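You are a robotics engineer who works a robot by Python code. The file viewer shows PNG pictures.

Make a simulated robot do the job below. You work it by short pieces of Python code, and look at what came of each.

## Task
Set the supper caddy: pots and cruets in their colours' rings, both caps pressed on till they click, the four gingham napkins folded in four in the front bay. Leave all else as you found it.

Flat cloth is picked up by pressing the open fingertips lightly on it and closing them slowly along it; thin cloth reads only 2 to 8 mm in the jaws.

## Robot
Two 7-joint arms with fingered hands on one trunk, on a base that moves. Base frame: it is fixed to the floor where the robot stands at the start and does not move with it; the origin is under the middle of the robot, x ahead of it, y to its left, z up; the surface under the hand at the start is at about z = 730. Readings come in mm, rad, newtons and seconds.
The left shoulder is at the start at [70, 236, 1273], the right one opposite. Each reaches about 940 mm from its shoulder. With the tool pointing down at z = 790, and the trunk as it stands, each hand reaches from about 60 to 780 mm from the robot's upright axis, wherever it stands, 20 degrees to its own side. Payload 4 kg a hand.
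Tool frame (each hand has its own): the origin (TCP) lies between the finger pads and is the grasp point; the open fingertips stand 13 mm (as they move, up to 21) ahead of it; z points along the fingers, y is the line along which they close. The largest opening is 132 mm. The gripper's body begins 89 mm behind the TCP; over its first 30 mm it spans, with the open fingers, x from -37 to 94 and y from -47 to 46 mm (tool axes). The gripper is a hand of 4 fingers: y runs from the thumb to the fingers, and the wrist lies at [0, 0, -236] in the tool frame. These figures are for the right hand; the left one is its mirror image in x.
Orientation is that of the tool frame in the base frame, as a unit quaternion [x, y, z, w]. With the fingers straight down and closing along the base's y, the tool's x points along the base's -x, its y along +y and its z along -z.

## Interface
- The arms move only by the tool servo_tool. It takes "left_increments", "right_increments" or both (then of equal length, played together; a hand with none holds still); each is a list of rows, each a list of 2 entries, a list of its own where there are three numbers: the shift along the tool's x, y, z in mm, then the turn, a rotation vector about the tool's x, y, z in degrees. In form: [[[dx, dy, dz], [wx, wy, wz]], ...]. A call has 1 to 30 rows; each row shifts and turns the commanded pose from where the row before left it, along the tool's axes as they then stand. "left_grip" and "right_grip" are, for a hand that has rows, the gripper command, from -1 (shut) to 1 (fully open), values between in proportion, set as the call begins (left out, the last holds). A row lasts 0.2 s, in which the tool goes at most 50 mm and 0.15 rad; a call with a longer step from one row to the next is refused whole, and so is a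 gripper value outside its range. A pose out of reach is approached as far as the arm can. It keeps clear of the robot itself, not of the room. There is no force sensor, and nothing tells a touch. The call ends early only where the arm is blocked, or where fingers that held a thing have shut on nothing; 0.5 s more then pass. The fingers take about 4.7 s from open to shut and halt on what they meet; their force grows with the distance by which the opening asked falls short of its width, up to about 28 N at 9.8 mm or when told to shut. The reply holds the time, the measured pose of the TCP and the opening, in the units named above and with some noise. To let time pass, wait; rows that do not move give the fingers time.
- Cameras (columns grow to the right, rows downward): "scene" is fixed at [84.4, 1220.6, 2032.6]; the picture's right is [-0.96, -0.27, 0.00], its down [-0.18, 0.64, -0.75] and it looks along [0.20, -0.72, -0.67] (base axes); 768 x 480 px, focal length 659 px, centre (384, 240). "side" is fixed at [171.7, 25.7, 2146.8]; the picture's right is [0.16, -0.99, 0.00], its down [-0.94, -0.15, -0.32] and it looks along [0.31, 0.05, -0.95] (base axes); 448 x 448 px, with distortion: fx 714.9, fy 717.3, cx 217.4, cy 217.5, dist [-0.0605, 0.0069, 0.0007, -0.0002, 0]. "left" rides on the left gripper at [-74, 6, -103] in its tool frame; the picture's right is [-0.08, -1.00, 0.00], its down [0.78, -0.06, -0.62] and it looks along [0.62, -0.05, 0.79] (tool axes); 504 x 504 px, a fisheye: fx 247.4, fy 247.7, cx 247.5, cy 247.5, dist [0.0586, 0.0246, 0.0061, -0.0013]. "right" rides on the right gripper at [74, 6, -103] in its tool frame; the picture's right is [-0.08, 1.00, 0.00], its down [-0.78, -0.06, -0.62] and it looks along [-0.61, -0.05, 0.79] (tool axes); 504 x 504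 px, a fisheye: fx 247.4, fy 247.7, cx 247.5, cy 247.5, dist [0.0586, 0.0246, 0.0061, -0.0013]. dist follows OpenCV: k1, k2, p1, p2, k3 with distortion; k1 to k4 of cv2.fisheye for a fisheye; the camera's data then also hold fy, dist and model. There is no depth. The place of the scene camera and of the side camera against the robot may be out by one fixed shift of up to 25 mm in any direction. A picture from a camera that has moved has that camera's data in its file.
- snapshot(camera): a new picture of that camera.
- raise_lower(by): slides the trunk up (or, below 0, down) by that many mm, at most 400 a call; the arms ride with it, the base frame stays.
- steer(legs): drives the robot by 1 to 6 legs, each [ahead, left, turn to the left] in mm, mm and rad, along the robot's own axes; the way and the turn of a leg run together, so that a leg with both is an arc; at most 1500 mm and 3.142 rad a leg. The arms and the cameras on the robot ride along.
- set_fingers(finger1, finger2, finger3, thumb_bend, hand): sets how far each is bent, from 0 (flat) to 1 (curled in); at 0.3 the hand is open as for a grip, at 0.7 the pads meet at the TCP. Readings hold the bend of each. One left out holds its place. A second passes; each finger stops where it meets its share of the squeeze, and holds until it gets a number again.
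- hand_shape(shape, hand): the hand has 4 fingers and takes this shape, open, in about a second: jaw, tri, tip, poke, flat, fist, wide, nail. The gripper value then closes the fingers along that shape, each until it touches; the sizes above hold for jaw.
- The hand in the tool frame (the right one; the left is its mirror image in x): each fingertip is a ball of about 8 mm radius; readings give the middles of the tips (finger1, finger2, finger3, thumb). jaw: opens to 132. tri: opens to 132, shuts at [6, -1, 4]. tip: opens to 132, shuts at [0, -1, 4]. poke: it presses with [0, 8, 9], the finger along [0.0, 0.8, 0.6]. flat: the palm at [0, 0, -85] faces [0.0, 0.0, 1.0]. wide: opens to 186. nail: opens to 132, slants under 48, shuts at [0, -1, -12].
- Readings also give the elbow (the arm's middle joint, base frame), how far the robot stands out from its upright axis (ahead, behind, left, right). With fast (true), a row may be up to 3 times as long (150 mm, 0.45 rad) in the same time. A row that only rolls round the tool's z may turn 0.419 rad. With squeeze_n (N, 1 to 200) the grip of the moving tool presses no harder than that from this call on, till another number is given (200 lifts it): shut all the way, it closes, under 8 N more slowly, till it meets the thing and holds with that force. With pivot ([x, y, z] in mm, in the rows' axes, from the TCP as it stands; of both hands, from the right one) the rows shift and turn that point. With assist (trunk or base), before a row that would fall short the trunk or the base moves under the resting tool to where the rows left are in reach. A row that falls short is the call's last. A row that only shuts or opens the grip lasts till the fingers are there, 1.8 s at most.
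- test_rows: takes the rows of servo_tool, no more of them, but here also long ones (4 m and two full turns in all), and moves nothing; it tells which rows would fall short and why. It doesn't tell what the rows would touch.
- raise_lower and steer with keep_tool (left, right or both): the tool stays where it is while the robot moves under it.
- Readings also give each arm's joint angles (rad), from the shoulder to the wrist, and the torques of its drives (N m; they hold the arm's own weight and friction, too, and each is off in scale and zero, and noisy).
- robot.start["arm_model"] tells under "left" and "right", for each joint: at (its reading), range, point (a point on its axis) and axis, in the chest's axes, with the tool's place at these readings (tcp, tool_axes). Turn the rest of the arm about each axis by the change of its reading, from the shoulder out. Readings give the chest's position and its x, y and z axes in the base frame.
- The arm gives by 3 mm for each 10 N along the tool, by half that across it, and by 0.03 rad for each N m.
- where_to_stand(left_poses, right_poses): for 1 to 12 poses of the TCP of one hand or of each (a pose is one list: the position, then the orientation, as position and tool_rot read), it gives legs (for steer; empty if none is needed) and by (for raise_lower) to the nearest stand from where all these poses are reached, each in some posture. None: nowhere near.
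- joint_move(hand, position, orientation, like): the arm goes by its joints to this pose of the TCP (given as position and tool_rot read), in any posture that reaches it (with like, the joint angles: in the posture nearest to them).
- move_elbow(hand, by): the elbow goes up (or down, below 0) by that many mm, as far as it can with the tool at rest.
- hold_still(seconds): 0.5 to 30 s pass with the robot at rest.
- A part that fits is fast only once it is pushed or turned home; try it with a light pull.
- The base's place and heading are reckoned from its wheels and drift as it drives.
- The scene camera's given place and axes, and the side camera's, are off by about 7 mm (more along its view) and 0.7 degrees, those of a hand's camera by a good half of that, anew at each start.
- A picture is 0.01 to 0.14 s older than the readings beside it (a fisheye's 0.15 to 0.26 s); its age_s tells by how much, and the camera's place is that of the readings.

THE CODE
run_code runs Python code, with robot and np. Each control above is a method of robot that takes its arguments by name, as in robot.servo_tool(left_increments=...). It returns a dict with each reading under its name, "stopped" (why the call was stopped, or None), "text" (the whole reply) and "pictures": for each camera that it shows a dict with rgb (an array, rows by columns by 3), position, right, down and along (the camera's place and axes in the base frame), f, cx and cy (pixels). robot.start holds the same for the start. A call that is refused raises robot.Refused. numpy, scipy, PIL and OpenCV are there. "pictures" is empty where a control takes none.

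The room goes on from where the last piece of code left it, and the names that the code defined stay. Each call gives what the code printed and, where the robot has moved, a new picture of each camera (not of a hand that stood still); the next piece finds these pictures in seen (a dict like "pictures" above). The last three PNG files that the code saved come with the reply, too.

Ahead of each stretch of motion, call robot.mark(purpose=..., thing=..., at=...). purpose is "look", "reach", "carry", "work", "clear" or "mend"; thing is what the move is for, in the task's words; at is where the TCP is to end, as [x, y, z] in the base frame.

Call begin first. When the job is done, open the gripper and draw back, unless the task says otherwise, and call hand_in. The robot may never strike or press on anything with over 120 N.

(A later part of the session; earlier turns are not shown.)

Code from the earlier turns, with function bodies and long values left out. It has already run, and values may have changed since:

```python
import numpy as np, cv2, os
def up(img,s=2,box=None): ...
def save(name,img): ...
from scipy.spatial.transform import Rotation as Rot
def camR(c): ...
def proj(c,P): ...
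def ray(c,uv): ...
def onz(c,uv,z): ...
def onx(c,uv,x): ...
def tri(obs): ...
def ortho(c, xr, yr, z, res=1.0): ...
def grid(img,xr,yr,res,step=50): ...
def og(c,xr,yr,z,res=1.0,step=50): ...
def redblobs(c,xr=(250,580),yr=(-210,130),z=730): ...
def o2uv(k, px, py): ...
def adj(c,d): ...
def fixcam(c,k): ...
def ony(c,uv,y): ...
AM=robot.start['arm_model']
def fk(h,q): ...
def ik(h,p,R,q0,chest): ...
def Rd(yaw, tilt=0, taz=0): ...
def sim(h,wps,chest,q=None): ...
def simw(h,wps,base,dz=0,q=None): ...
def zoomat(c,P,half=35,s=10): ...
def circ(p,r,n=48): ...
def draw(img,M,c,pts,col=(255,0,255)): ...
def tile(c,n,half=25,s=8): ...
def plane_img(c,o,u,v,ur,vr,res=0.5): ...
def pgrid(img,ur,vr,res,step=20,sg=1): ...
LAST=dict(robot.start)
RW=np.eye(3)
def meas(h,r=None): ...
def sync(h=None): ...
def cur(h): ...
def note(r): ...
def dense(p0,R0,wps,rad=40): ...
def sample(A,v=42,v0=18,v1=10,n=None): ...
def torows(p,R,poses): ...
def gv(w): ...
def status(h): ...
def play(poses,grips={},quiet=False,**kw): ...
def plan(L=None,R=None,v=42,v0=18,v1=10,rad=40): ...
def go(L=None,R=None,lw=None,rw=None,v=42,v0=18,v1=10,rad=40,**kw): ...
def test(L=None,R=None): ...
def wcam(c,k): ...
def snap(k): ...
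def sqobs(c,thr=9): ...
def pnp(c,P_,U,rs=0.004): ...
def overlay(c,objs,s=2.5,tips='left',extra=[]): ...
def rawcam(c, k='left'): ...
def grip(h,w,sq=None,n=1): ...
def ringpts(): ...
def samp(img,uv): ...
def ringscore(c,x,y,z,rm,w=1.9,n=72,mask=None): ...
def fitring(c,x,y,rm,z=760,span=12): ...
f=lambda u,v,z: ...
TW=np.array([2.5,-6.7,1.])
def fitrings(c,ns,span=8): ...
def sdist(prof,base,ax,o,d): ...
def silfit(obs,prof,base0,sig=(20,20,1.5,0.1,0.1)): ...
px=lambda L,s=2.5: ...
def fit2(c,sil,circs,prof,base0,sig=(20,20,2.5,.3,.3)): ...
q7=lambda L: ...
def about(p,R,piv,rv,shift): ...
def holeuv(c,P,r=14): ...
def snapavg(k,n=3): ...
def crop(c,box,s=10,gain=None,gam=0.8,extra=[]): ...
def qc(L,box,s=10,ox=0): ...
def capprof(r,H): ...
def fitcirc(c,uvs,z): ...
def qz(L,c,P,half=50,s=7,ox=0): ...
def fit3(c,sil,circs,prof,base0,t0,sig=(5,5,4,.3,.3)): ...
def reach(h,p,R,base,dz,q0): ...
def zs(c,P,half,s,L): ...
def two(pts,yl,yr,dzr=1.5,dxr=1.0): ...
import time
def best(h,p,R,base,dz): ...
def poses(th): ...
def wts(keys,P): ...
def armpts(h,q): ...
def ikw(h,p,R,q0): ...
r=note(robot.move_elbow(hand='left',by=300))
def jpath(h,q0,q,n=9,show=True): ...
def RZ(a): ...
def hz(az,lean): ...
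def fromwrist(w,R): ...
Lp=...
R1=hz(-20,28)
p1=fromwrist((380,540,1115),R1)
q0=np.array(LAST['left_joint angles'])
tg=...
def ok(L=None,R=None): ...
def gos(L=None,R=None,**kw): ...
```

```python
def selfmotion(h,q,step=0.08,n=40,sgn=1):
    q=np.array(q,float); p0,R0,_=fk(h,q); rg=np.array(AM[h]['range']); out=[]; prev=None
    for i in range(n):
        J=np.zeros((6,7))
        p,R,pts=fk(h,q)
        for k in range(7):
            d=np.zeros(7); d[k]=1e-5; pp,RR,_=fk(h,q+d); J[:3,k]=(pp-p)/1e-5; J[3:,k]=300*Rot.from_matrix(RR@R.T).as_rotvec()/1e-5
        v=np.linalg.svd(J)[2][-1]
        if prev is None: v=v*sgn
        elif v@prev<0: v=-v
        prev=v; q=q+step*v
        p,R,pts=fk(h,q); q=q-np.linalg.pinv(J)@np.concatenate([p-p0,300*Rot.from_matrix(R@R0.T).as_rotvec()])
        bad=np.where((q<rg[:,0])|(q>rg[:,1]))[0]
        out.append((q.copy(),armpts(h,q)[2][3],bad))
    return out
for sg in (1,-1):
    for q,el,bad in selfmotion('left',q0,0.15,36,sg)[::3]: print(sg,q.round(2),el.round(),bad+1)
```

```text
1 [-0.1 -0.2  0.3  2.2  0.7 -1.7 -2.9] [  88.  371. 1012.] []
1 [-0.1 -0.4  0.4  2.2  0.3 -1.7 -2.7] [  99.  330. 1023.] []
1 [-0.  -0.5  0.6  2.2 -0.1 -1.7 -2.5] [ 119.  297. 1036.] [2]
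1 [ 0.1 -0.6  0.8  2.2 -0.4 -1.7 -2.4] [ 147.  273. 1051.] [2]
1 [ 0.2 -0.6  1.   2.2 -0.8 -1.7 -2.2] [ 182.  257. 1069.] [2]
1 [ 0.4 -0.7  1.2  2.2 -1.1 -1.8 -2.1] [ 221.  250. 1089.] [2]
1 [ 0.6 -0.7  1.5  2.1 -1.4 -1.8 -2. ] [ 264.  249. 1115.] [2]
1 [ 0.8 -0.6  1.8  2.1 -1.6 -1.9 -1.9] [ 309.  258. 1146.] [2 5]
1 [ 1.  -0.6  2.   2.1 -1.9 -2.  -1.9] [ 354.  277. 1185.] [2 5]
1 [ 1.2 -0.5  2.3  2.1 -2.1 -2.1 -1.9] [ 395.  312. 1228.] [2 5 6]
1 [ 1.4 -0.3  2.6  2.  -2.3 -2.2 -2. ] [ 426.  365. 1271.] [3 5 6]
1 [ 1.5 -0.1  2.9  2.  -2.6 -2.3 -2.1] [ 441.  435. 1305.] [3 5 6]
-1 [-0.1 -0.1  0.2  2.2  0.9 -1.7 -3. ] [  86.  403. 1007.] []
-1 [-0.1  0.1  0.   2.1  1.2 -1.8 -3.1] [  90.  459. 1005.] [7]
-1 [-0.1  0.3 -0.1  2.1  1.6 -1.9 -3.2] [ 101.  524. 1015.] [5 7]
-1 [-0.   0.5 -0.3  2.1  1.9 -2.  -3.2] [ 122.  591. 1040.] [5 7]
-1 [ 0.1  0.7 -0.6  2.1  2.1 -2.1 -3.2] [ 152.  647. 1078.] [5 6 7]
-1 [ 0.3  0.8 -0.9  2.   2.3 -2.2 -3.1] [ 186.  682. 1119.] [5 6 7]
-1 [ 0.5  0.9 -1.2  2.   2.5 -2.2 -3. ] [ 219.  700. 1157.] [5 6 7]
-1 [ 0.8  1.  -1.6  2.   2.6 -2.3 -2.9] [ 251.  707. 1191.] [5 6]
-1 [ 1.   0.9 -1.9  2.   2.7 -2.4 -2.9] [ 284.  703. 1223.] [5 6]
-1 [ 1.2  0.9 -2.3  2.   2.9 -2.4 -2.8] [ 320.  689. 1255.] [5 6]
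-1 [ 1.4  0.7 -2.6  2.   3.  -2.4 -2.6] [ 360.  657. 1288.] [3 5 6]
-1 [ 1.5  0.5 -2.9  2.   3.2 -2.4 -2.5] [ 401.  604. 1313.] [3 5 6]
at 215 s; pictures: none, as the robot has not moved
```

```python
res=[]
for x in (480,520,560,600):
  for y in (230,280):
    for z in (960,1000):
      for az,ln in ((-40,70),(-40,50),(-25,60)):
        for qs in ([0.9,0.9,-1.4,1.9,-0.1,0.0,-0.8],[0.3,0.7,-0.6,1.9,-0.3,-0.3,-1.0]):
          q,e,el=ikw('left',(x,y,z),hz(az,ln),qs)
          if e<1: res.append((jpath('left',q0,q,show=False),x,y,z,az,ln,q.round(2),el.round()))
res.sort(key=lambda r:r[0])
for r_ in res[::5][:20]: print(r_)
```

```text
(np.float64(92.89834605508939), 480, 230, 1000, -25, 60, array([-0.2,  0.4, -0.8,  2.3,  0.5, -0.9, -1.6]), array([  62.,  568., 1031.]))
(np.float64(109.70554418341823), 520, 230, 1000, -25, 60, array([-0. ,  0.5, -0.8,  2.3,  0.3, -0.9, -1.3]), array([ 115.,  586., 1037.]))
(np.float64(120.76578366944742), 520, 280, 960, -25, 60, array([-0.1,  0.6, -0.7,  2.2,  0.2, -0.8, -1.1]), array([  88.,  628., 1060.]))
(np.float64(131.08100788048498), 560, 280, 1000, -25, 60, array([ 0.1,  0.6, -0.7,  2.2, -0.1, -0.9, -0.9]), array([ 136.,  631., 1064.]))
(np.float64(156.3526881764791), 480, 230, 1000, -40, 70, array([-0.1,  0.7, -0.7,  2.3,  0. , -0.5, -1.1]), array([  79.,  649., 1075.]))
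(np.float64(160.53090169036864), 480, 230, 960, -25, 60, array([ 0.4,  0.7, -1.5,  2.2,  0.8, -0.9, -1.2]), array([ 198.,  643., 1089.]))
(np.float64(163.94200709805367), 520, 230, 960, -25, 60, array([ 0.5,  0.7, -1.5,  2.2,  0.6, -0.9, -1. ]), array([ 231.,  648., 1109.]))
(np.float64(165.8569280195544), 520, 230, 1000, -40, 70, array([-0. ,  0.7, -0.7,  2.2, -0.1, -0.5, -1. ]), array([ 111.,  642., 1070.]))
(np.float64(170.15465098221756), 480, 280, 1000, -40, 70, array([-0.2,  0.9, -0.6,  2.3, -0. , -0.4, -1. ]), array([  73.,  692., 1113.]))
(np.float64(174.7116926456409), 600, 230, 1000, -40, 50, array([ 0.5,  0.6, -0.7,  2. , -0.8, -0.8, -0.4]), array([ 253.,  607., 1091.]))
(np.float64(177.5417797197166), 600, 280, 960, -40, 50, array([ 0.4,  0.7, -0.7,  1.9, -0.7, -0.6, -0.6]), array([ 219.,  642., 1097.]))
(np.float64(183.50913595117407), 600, 280, 1000, -40, 70, array([ 0.7,  1. , -1.4,  2. ,  0.2, -0.3, -0.6]), array([ 241.,  710., 1187.]))
(np.float64(192.11414207175596), 480, 280, 960, -40, 50, array([ 0.1,  0.8, -0.7,  2.3, -0.5, -0.8, -0.6]), array([ 140.,  687., 1111.]))
(np.float64(194.82503408709005), 560, 280, 1000, -40, 50, array([ 0.4,  0.8, -0.7,  2.1, -0.8, -0.7, -0.4]), array([ 215.,  666., 1116.]))
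(np.float64(203.89240178987313), 560, 280, 960, -40, 70, array([ 0.6,  1. , -1.4,  2. ,  0.3, -0.3, -0.7]), array([ 220.,  709., 1170.]))
(np.float64(209.83951574905532), 480, 230, 1000, -40, 70, array([ 0.5,  0.9, -1.5,  2.3,  0.5, -0.5, -0.9]), array([ 202.,  702., 1150.]))
(np.float64(214.50307457556653), 520, 280, 960, -40, 70, array([ 0.5,  1. , -1.5,  2.1,  0.4, -0.3, -0.8]), array([ 202.,  718., 1172.]))
(np.float64(223.17053630760284), 560, 230, 1000, -40, 50, array([ 0.9,  0.8, -1.4,  2.1, -0.5, -0.7, -0.1]), array([ 305.,  675., 1204.]))
(np.float64(239.83253506917865), 520, 230, 960, -40, 50, array([ 0.8,  0.8, -1.4,  2.2, -0.3, -0.8, -0.3]), array([ 276.,  682., 1178.]))
(np.float64(251.79657926299674), 480, 280, 960, -40, 50, array([ 0.7,  1. , -1.5,  2.3, -0.1, -0.7, -0.4]), array([ 231.,  726., 1206.]))
at 215 s; pictures: none, as the robot has not moved
```

```python
tg=((478,275,985),hz(-38,70))
q,e,el=ikw('left',*tg,[0.1,0.75,-0.8,2.2,0.0,-0.5,-1.1]); print(q.round(2),e,el); dev=jpath('left',q0,q); print(dev)
assert dev<185
robot.mark(purpose='mend',thing='red napkin',at=[540,90,1180])
gos(R=[((540,88,1180),Rd(35))],v=26,v0=8,v1=6)
robot.mark(purpose='reach',thing='red napkin',at=list(tg[0]))
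r=note(robot.joint_move(hand='left',position=[float(v) for v in RW.T@(np.array(tg[0])-TW)],orientation=[float(v) for v in Rot.from_matrix(RW.T@tg[1]).as_quat()],like=[float(v) for v in q]))
sync('left'); print(r['stopped']); status('left')
cs=snapavg('scene'); cd=snapavg('side'); cl=snapavg('left')
save('a.png',zoomat(cs,[540,90,1000],80,5.5)[0])
```

```text
[-0.1  0.9 -0.8  2.3  0.2 -0.4 -1.1] 0.001908318537529865 [  88.1  695.3 1116.1]
[466. 508. 907.] z [ 0.4 -0.1 -0.9] cam [342. 545. 974.] wrist [ 372.  538. 1121.] elb [  87.  386. 1009.]
[508. 532. 936.] z [ 0.5  0.1 -0.9] cam [375. 551. 994.] wrist [ 391.  521. 1141.] elb [  87.  428. 1005.]
[549. 536. 972.] z [ 0.6  0.2 -0.8] cam [ 408.  545. 1010.] wrist [ 402.  497. 1153.] elb [  87.  470. 1006.]
[ 582.  516. 1005.] z [ 0.8  0.2 -0.6] cam [ 437.  528. 1019.] wrist [ 405.  471. 1155.] elb [  87.  512. 1012.]
[ 601.  477. 1030.] z [ 0.8  0.1 -0.5] cam [ 457.  499. 1020.] wrist [ 399.  446. 1149.] elb [  87.  553. 1024.]
[ 603.  424. 1041.] z [ 0.9 -0.  -0.4] cam [ 465.  463. 1012.] wrist [ 386.  425. 1135.] elb [  87.  592. 1040.]
[ 583.  367. 1035.] z [ 0.9 -0.2 -0.3] cam [455. 423. 994.] wrist [ 365.  412. 1114.] elb [  87.  629. 1061.]
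[ 541.  314. 1015.] z [ 0.9 -0.4 -0.3] cam [423. 386. 968.] wrist [ 337.  407. 1090.] elb [  88.  664. 1086.]
[478. 275. 985.] z [ 0.7 -0.6 -0.3] cam [369. 360. 940.] wrist [ 303.  412. 1066.] elb [  88.  695. 1116.]
170.1737937365856
right at [ 540.6   86.1 1180.4] off cmd [ 0.6 -1.9  0.4] ang 0.3 w 0.0 bend [0.26, 0.7, 0.19, 0.7] q [2.26, 0.42, -2.09, 1.83, -1.21, 0.55, 0.74] elb [361.0, -139.0, 1551.0] t 218.4
None
left at [477.8 275.1 985.2] off cmd [0. 0. 0.] ang 0.0 w 34.4 bend [0.6, 0.6, 0.6, 0.59] q [-0.13, 0.89, -0.78, 2.27, 0.17, -0.39, -1.06] elb [83.0, 702.0, 1117.0] t 221.9
at 222 s; pictures: scene, right, left, side, a.png
```

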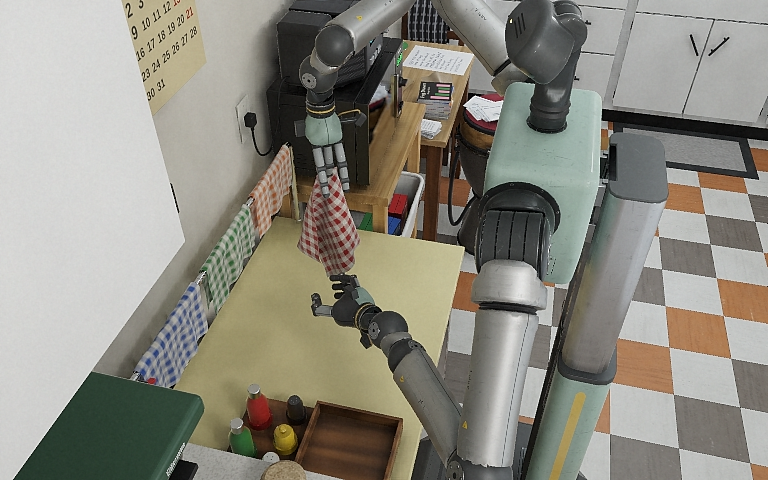

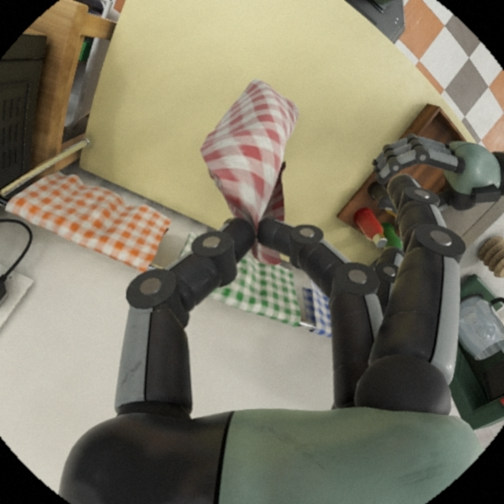

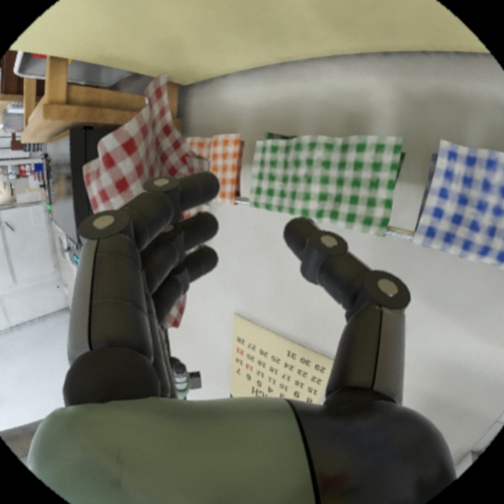

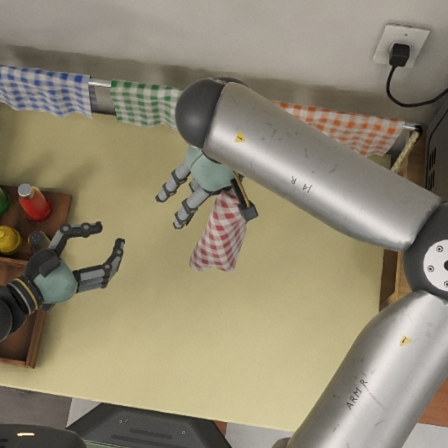

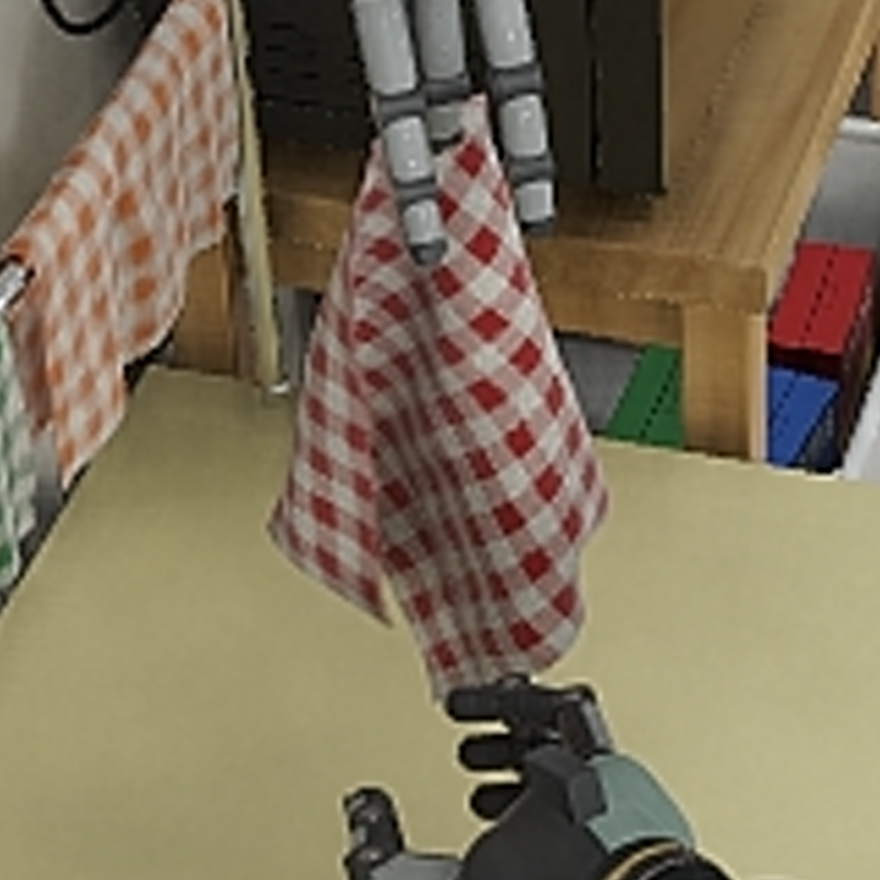

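```python
time.sleep(3)
c1=snap('scene'); time.sleep(0.4); c2=snap('scene'); print(np.abs(c1['rgb'][170:290,290:370].astype(int)-c2['rgb'][170:290,290:370]).mean())
cs=snap('scene'); cd=snap('side'); cl=snap('left'); cr=snap('right')
save('a.png',crop(cs,(290,190,370,290),9))
save('b.png',crop(cd,(140,150,270,290),7))
save('c.png',np.hstack([crop(cl,(70,60,250,330),3),crop(cr,(170,60,350,330),3)]))
```

```text
1.5945833333333332
at 222 s; pictures: a.png, b.png, c.png
```

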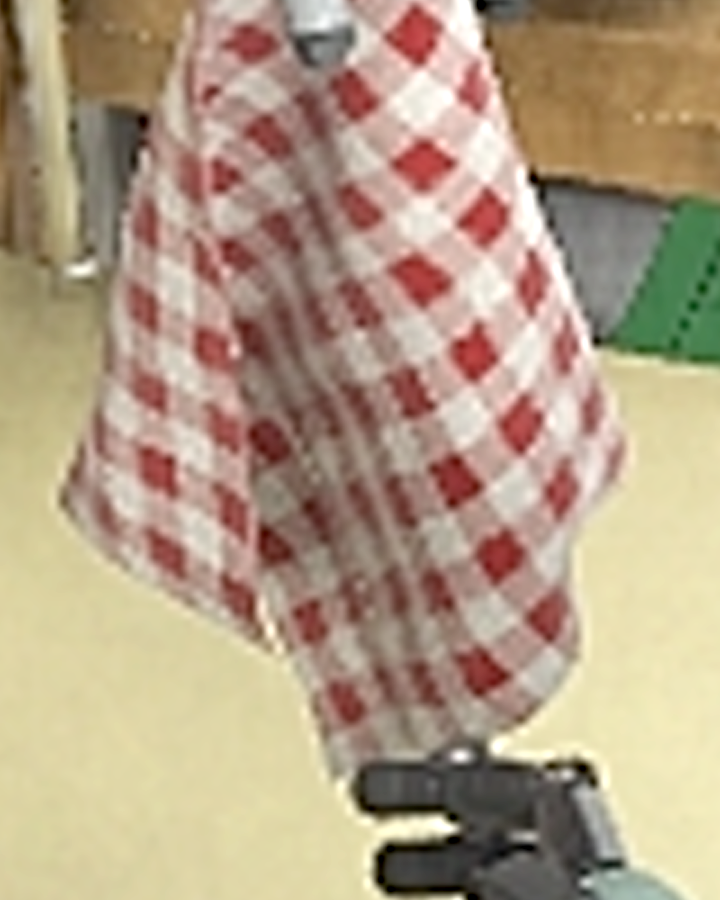

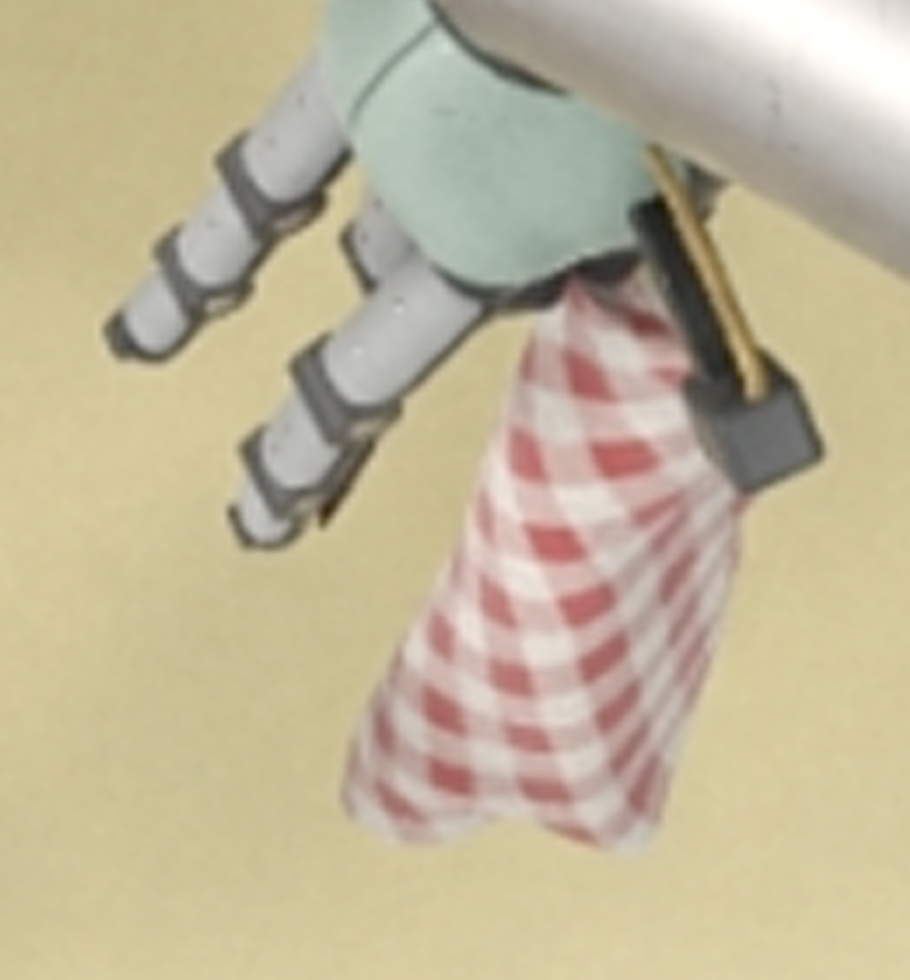

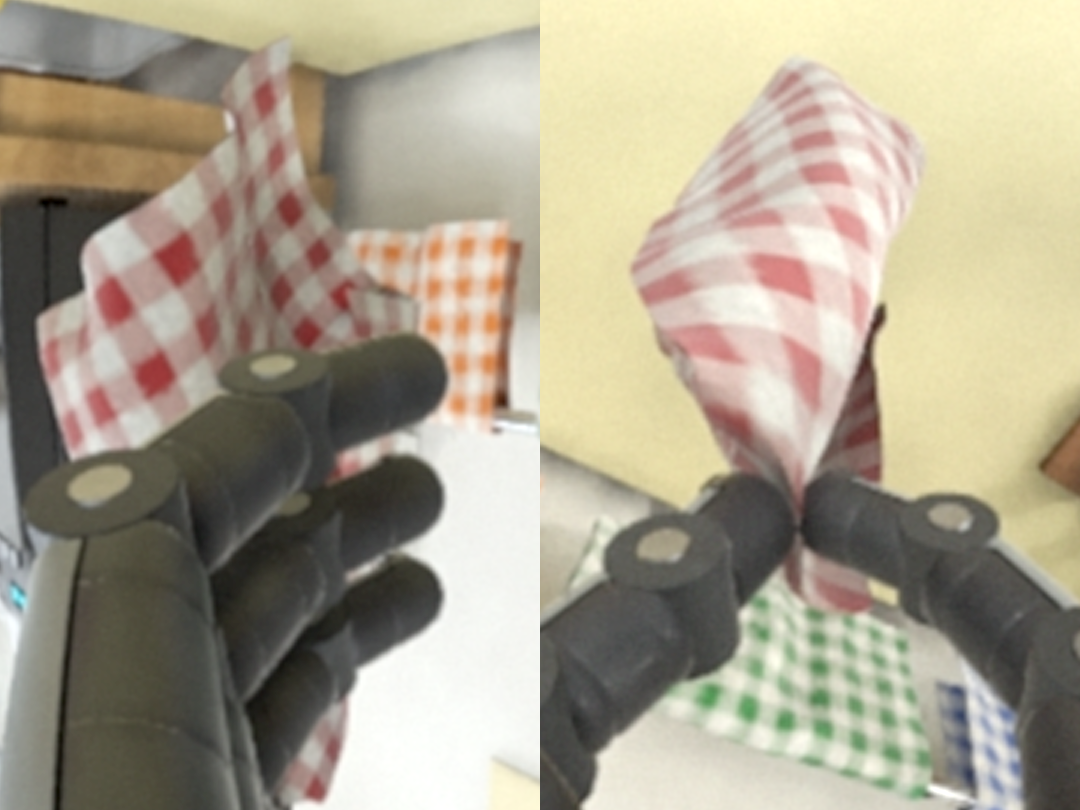

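```python
def zp(box,s,u,v): return (box[0]+u/s,box[1]+v/s)
oS=(cs,zp((290,190),9,283,658)); oD=(cd,zp((140,150),7,322,528)); oR=(cr,zp((170,60),3,344,304)); oL=(cl,zp((70,60),3,360,280))
for obs in ([oS,oD],[oS,oD,oR],[oS,oD,oR,oL],[oS,oL],[oD,oL]):
    A,res=tri(obs); print(A,np.round(res,1),np.linalg.norm(A-meas('right')[0]).round(1))
A=tri([oS,oD,oL])[0]
# second point of the lower edge: on the side camera's line, seen on the scene's lower edge
for uv in [(230,628),(160,580),(100,540)]:
    print(uv,[ (np.round(p,0).tolist(),np.round(r_,1).tolist()) for p,r_ in [tri([(cs,zp((290,190),9,*uv)),(cd,zp((140,150),7,322+53*t,528-88*t))]) for t in (0.5,1,1.5,2,2.5)] if r_[0]<5])
```

```text
[539.8 153.8 945.8] [1.2 1.2] 243.8
[541.9 152.3 943.6] [2.5 1.9 2.8] 245.6
[542.5 152.3 941.3] [3.2 2.1 2.3 1.4] 247.7
[541.8 151.  940.7] [2.1 2.1] 248.0
[542.3 154.2 940.3] [0.5 0.5] 249.2
(230, 628) [([554.0, 149.0, 948.0], [1.1, 1.1]), ([562.0, 145.0, 945.0], [4.6, 4.6])]
(160, 580) [([577.0, 140.0, 952.0], [0.7, 0.7])]
(100, 540) [([592.0, 136.0, 958.0], [4.4, 4.4]), ([600.0, 131.0, 954.0], [1.3, 1.3])]
at 222 s; pictures: none, as the robot has not moved
```

```python
RG=hz(-38,88); G=np.array([551,146,965.])
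robot.mark(purpose='reach',thing='red napkin',at=list(G))
gos(L=[(G-75*RG[:,2]+[0,0,3],hz(-38,84)),(G-32*RG[:,2],RG)],lw=46,v=30)
cs=snap('scene'); cd=snap('side'); cl=snap('left'); cr=snap('right')
save('a.png',crop(cs,(280,200,370,300),8))
save('b.png',crop(cl,(150,100,350,330),4))
```

```text
left at [525.9 164.7 966.3] off cmd [ 0.1 -1.   0.2] ang 0.5 w 46.0 bend [0.56, 0.56, 0.56, 0.56] q [-0.03, 0.48, -0.9, 1.88, 0.27, -0.02, -1.3] elb [104.0, 584.0, 1033.0] t 224.0
at 224 s; pictures: scene, left, side, a.png, b.png
```

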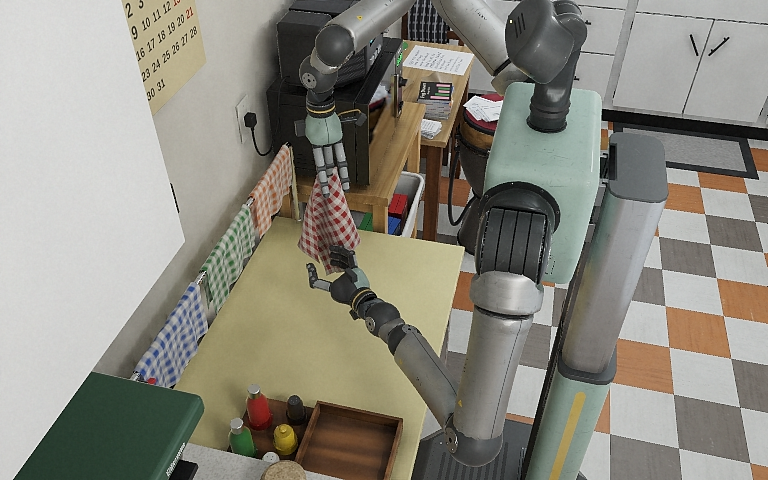

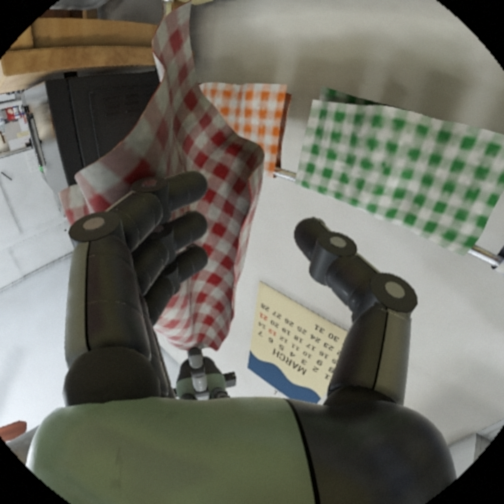

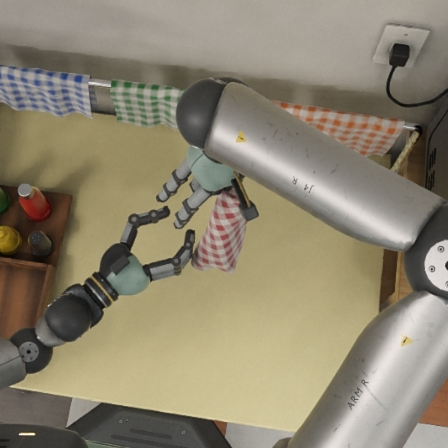

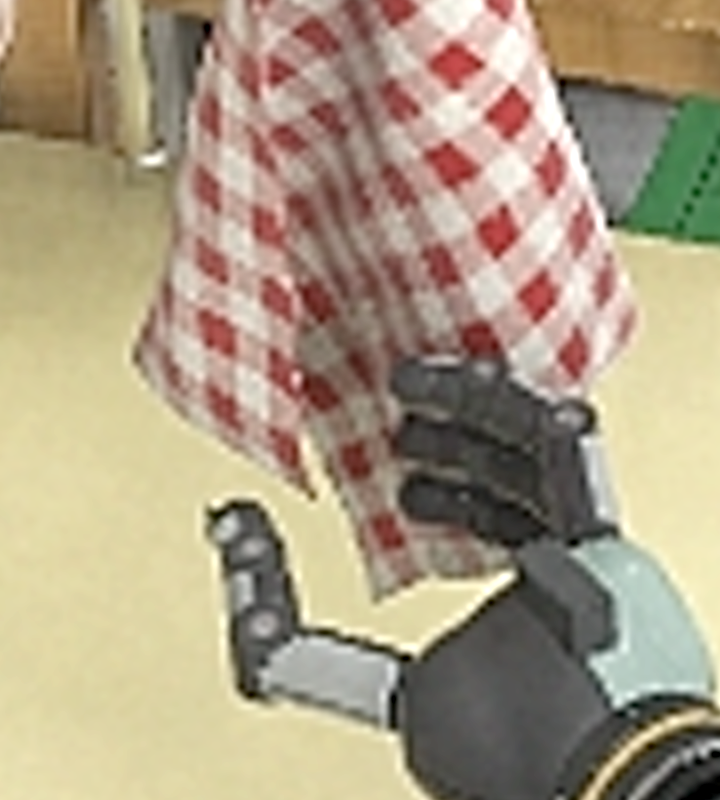

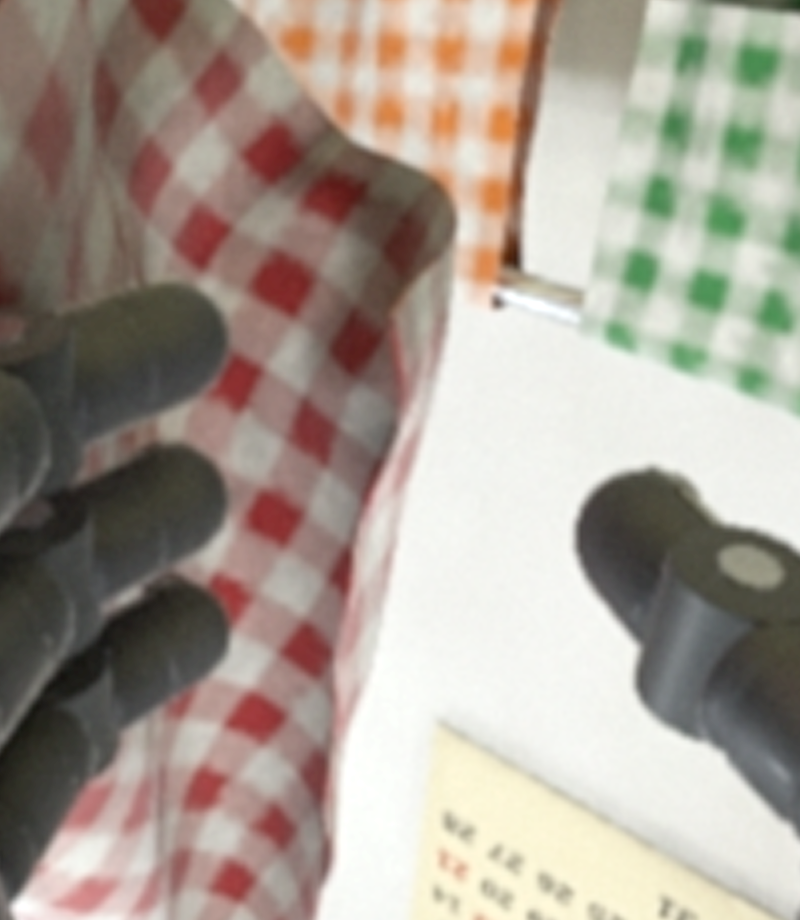

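```python
A,res=tri([(cs,(319.75,262.75)),(cl,(248,178))]); print(A,res)
G=A+np.array([9,-6.5,21.]); print(G)
assert np.linalg.norm(G-[551,146,965])<12
gos(L=[(G,RG)],v=14,v0=8,v1=5)
grip('left',0,20)
cs=snap('scene'); cl=snap('left')
save('a.png',crop(cs,(280,200,370,300),8))
save('b.png',crop(cl,(150,100,350,330),4))
```

```text
[542.6 151.6 944.9] [np.float64(1.3616970660830396), np.float64(1.3616970660831702)]
[551.6 145.1 965.9]
left at [551.2 143.8 964.8] off cmd [-0.4 -1.3 -1.1] ang 0.5 w 46.0 bend [0.56, 0.56, 0.56, 0.56] q [0.04, 0.41, -0.91, 1.8, 0.25, -0.04, -1.29] elb [124.0, 561.0, 1026.0] t 225.5
left grip -> 0.0 [0.76, 0.67, 0.76, 0.7] None t 228.7
at 229 s; pictures: scene, left, side, a.png, b.png
```

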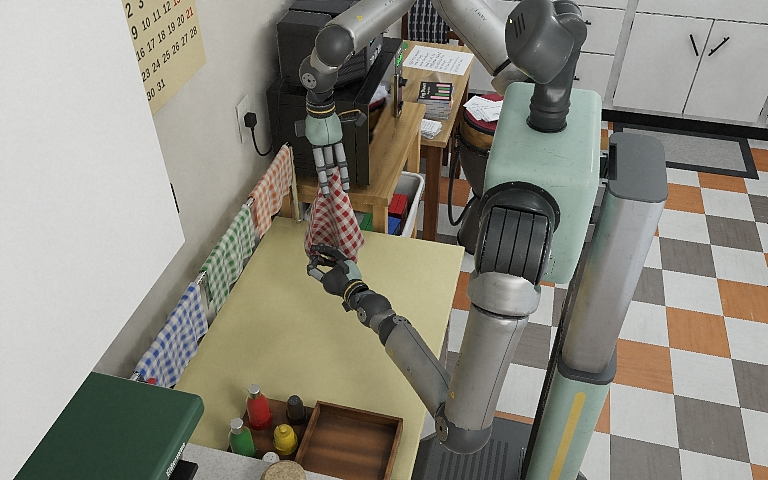

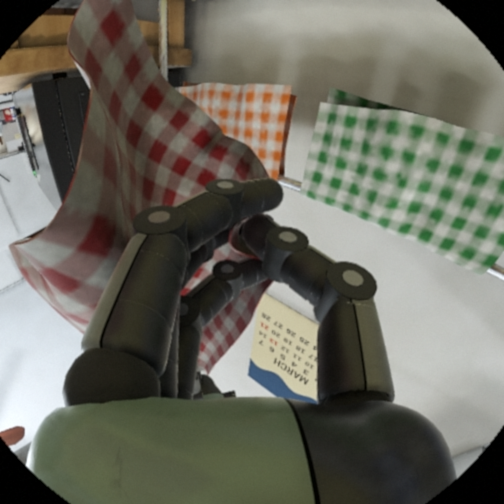

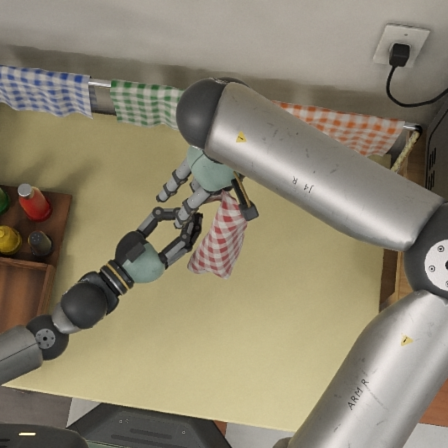

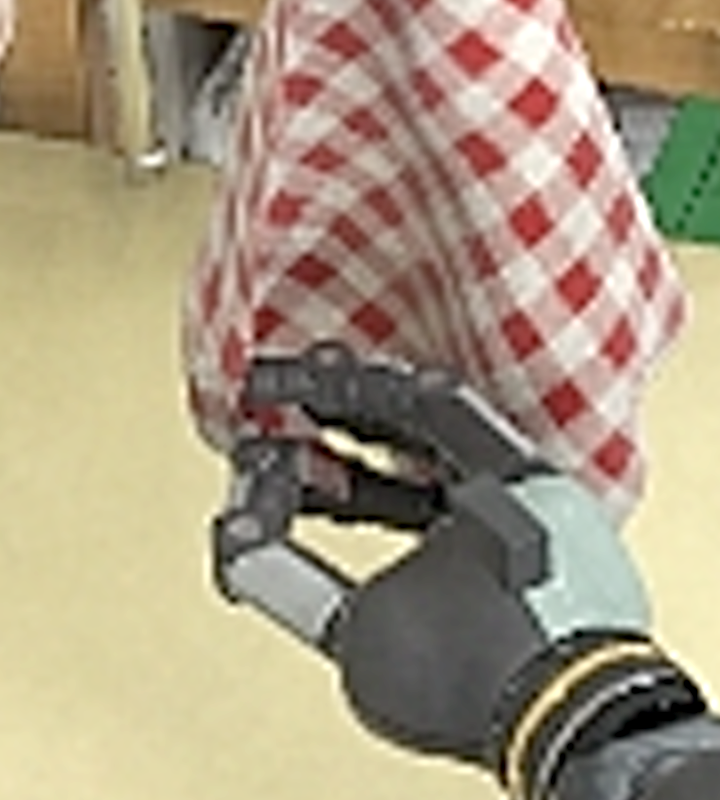

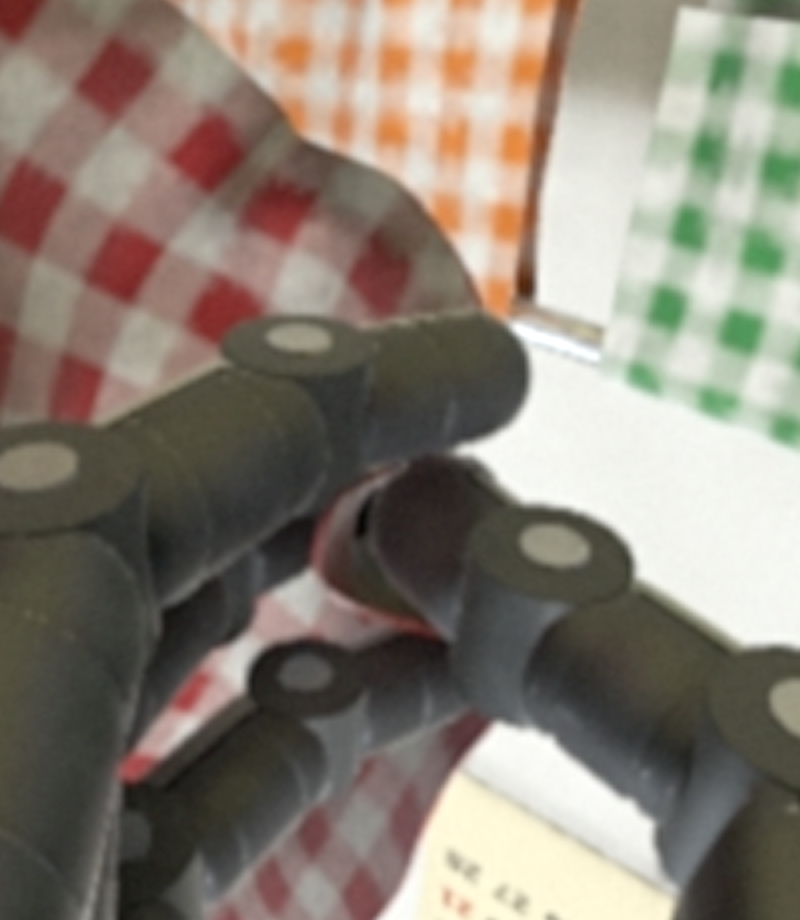

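```python
Lp=[((560,165,988),Rd(100,55,-60)),((550,140,1005),Rd(50,20,-100)),((500,70,1000),Rd(5))]
Rp=[((480,62,1150),Rd(25)),((385,55,1080),Rd(10)),((283,62,1003),Rd(0))]
def twox(pts,xl,xr,sl=0,sr=0,dzr=1.5,dyr=-6):
    # hands side by side along x (left far); pts: (y,z,lean toward +y); sl,sr: outward splay
    L=[((xl,y,z),Rot.from_euler('y',sl,degrees=True).as_matrix()@Rd(0,t,90)) for y,z,t in pts]
    R=[((xr,y+dyr,z+dzr),Rot.from_euler('y',-sr,degrees=True).as_matrix()@Rd(0,t,90)) for y,z,t in pts]
    return L,R
L2,R2=twox([(85,975,0),(190,905,0),(280,840,0),(230,815,10),(155,755,20)],466,245)
print(ok(Lp,Rp)); print(ok(Lp+L2,Rp+R2))
pl=plan(Lp,Rp); print([round(float(np.linalg.norm(a[0]-b[0]))) for a,b in zip(pl['left'],pl['right'])])
```

```text
right hand would fall short: row 14, 15, 16, 17, 18, 19, 20, 21, 22 (row 14: joint 4, 5 at its end (1 is at the shoulder); short by 8.0 mm and 0.017 rad; the last pose is in reach with the trunk moved by 100.0 mm; with assist the robot looks for a place from which the rows are in reach)
left fingertips at the last pose, as now bent (base frame): [[520.0, 72.0, 997.0], [496.0, 88.0, 990.0], [474.0, 68.0, 996.0], [497.0, 74.0, 996.0]]
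right fingertips at the last pose, as now bent (base frame): [[258.0, 145.0, 999.0], [281.0, 75.0, 997.0], [304.0, 151.0, 1000.0], [281.0, 59.0, 998.0]]
False
left hand would fall short: row 20, 29, 30 (row 20: the arm would meet the other arm; short by 32.0 mm and 0.052 rad; the last pose is in reach with the trunk moved by -100.0 mm; with assist the robot looks for a place from which the rows are in reach)
right hand would fall short: row 10, 11, 12, 13, 14, 15, 16, 17, 18, 20 (row 10: joint 4, 5 at its end (1 is at the shoulder); short by 14.0 mm and 0.017 rad; another posture of the arm reaches the last pose; with assist the robot looks for a place from which the rows are in reach)
left fingertips at the last pose, as now bent (base frame): [[48
False
[219, 215, 212, 209, 207, 206, 205, 204, 203, 204, 207, 211, 218, 225, 229, 230, 227, 226, 220, 216, 215, 217]
at 232 s; pictures: scene, side
```

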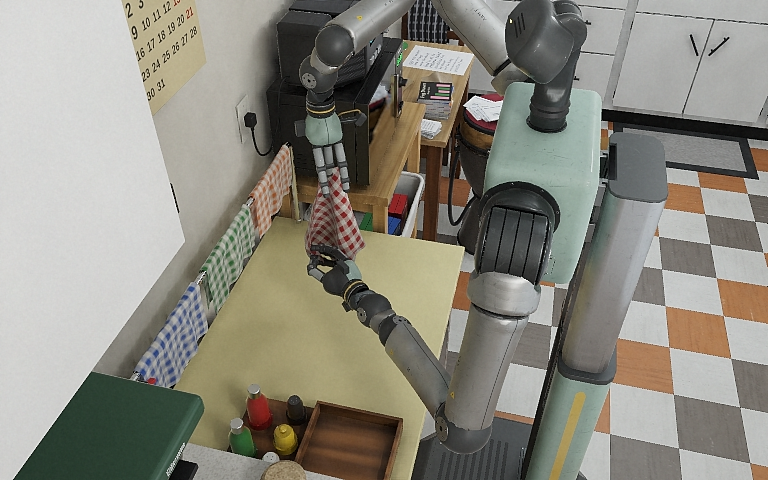

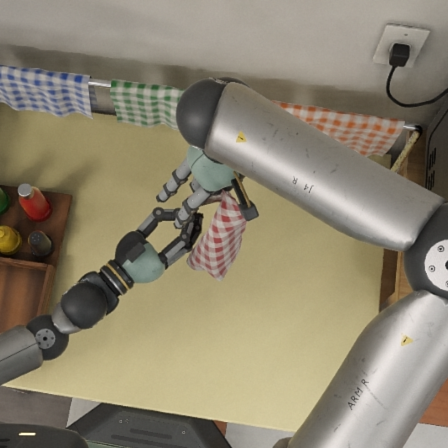

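```python
def ltest(L=None,R=None,show=True):
    # test with the way points as long rows
    args={}
    for h,w in (('left',L),('right',R)):
        if w is not None: args[h+'_increments']=torows(*cur(h),[(np.array(p,float),R_) for p,R_ in w])
    t=robot.test_rows(**args)['text']
    print('\n'.join(l[:420] for l in t.split('\n') if 'fingertips' not in l)); return 'fall short' not in t
Lp=[((565,185,988),Rd(100,55,-60)),((560,190,1000),Rd(50,20,-100)),((515,150,995),Rd(5))]
Rp=[((490,85,1150),Rd(25)),((400,105,1075),Rd(10)),((300,135,1000),Rd(0))]
for dy in (60,100):
    L2,R2=twox([(85+dy,975,0),(140+dy,940,0),(190+dy,905,0),(280+dy,840,0),(230+dy,815,10),(155+dy,755,20)],466,245)
    print(dy); ltest(Lp+L2,Rp+R2)
```

```text
60
right hand would fall short: row 4 (row 4: joint 4, 5 at its end (1 is at the shoulder); short by 31.0 mm and 0.0 rad; another posture of the arm reaches the last pose; with assist the robot looks for a place from which the rows are in reach)
100
right hand would fall short: row 7 (row 7: the arm would meet the robot's body; short by 32.0 mm and 0.0 rad; another posture of the arm reaches the last pose; with assist the robot looks for a place from which the rows are in reach)
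at 232 s; pictures: scene, side
```

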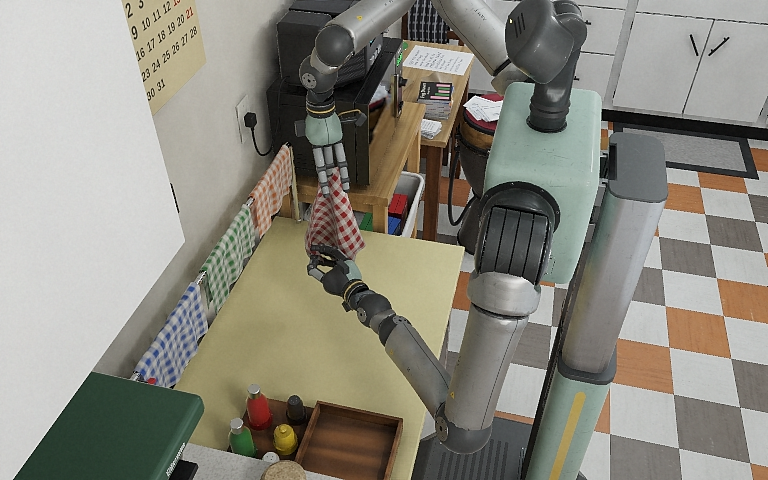

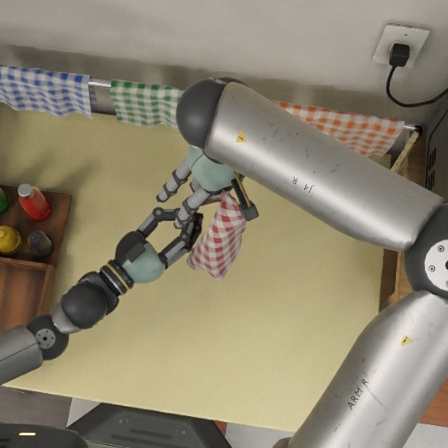

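```python
def spacing(Lp,Rp,dmax,**kw):
    pl=plan(Lp,Rp,**kw); out={'left':[],'right':[]}
    for (a,Ra),(b,Rb) in zip(pl['left'],pl['right']):
        d=np.linalg.norm(a-b)
        if d>dmax: u=(a-b)/d; a=a-u*(d-dmax)/2; b=b+u*(d-dmax)/2
        out['left'].append((a,Ra)); out['right'].append((b,Rb))
    return out
Lp=[((565,185,988),Rd(100,55,-60)),((555,190,1000),Rd(50,20,-100)),((505,160,995),Rd(5,8,-90))]
Rp=[((490,85,1150),Rd(25)),((400,110,1072),Rd(10,4,-90)),((290,150,998),Rd(0,8,-90))]
L2,R2=twox([(170,970,-10),(220,940,-4),(270,905,4),(360,840,15),(310,815,18),(235,755,20)],466,245)
ltest(Lp+L2,Rp+R2)
```

```text
every row is in reach
at 232 s; pictures: scene, side
```

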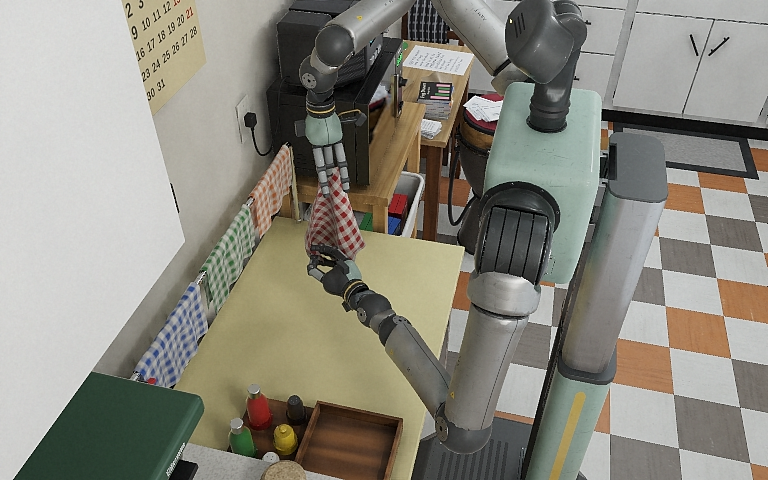

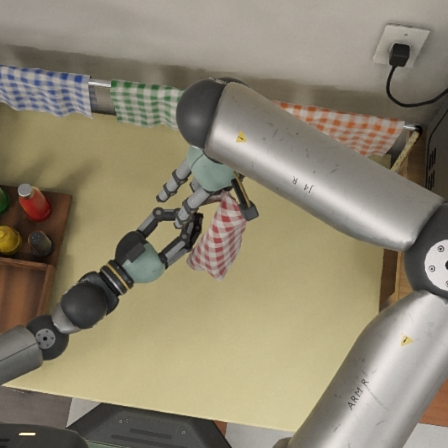

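```python
robot.mark(purpose='mend',thing='red napkin',at=[505,160,995])
pl=spacing(Lp,Rp,220,v=34,v0=12,v1=8)
assert ltest(pl['left'],pl['right'])
play(pl)
time.sleep(2)
cs=snap('scene'); cd=snap('side'); cl=snap('left'); cr=snap('right')
save('a.png',zoomat(cs,[400,160,880],100,4.5)[0])
```

```text
every row is in reach
left at [505.4 159.6 994.4] off cmd [ 0.4 -0.4 -0.6] ang 0.4 w 0.0 bend [0.76, 0.65, 0.78, 0.71] q [1.61, 0.18, -1.78, 1.68, -1.23, 0.03, -1.57] elb [441.0, 480.0, 1363.0] t 237.3
right at [289.9 148.  997.8] off cmd [-0.1 -2.  -0.2] ang 0.4 w 0.0 bend [0.26, 0.7, 0.19, 0.7] q [1.88, 0.01, -2.0, 2.4, -1.16, 0.01, 2.31] elb [432.0, 2.0, 1449.0] t 237.3
at 239 s; pictures: scene, right, left, side, a.png
```

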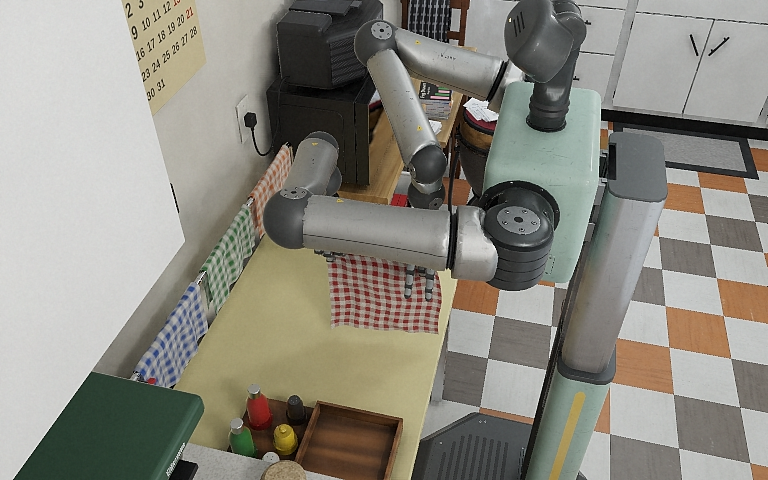

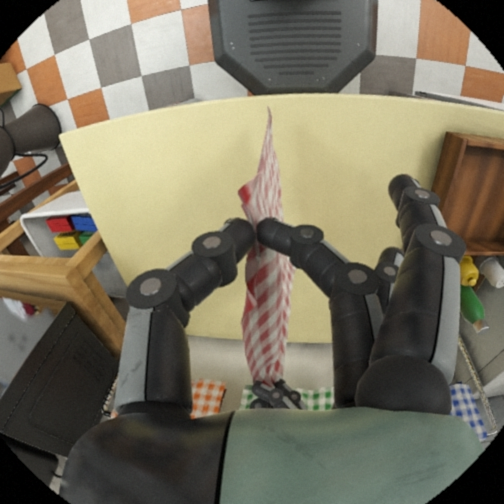

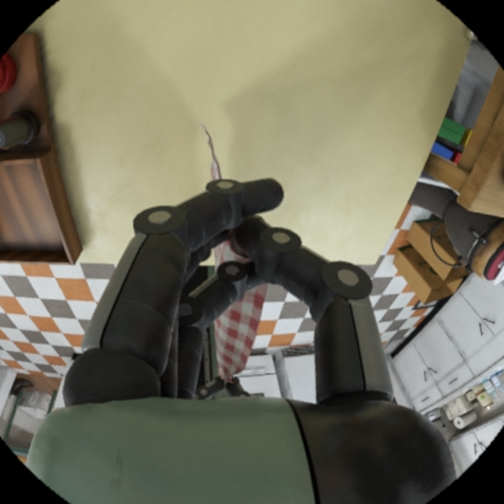

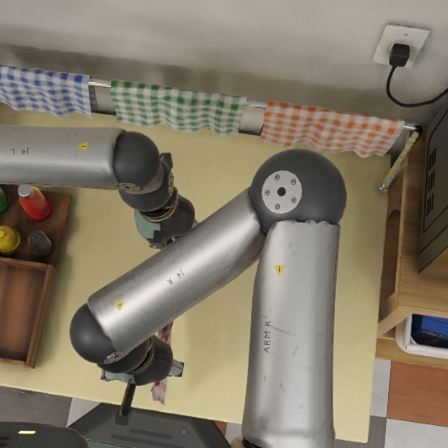

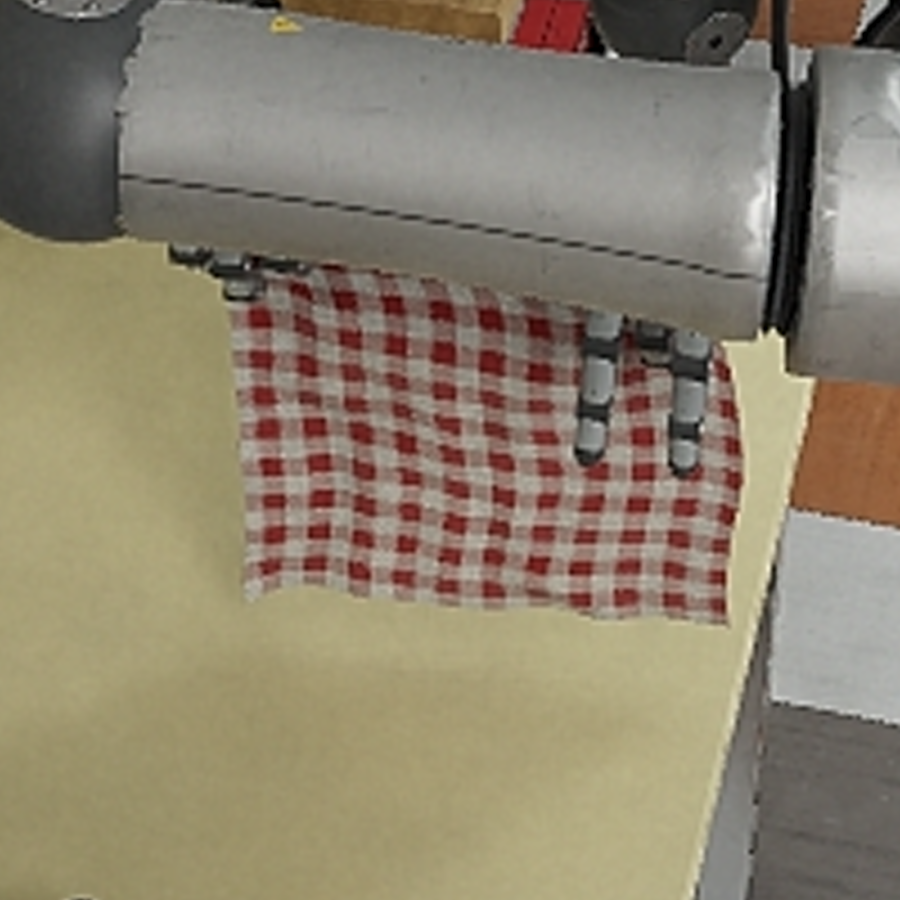

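```python
im,M=zoomat(cs,[400,160,880],100,4.5)
def un(M,u,v): return ((u-M[0,2])/M[0,0],(v-M[1,2])/M[1,1])
N,res=tri([(cs,un(M,728,623)),(cr,(268,106))]); print(N,res)
F,res=tri([(cs,un(M,248,603)),(cl,(203,124))]); print(F,res, np.linalg.norm(N-F))
save('a.png',pgrid(plane_img(cs,(0,157,0),(-1,0,0),(0,0,1),(-560,-200),(720,1020),0.4),(-560,-200),(720,1020),0.4,20,-1))
save('b.png',og(cr,(200,320),(60,340),727,0.35,step=20))
```

```text
[247.2 145.6 769.8] [np.float64(3.074664637027195), np.float64(3.074664637027285)]
[511.6 188.4 753.5] [np.float64(1.1436563328764289), np.float64(1.1436563328763176)] 268.2934860615939
at 239 s; pictures: a.png, b.png
```

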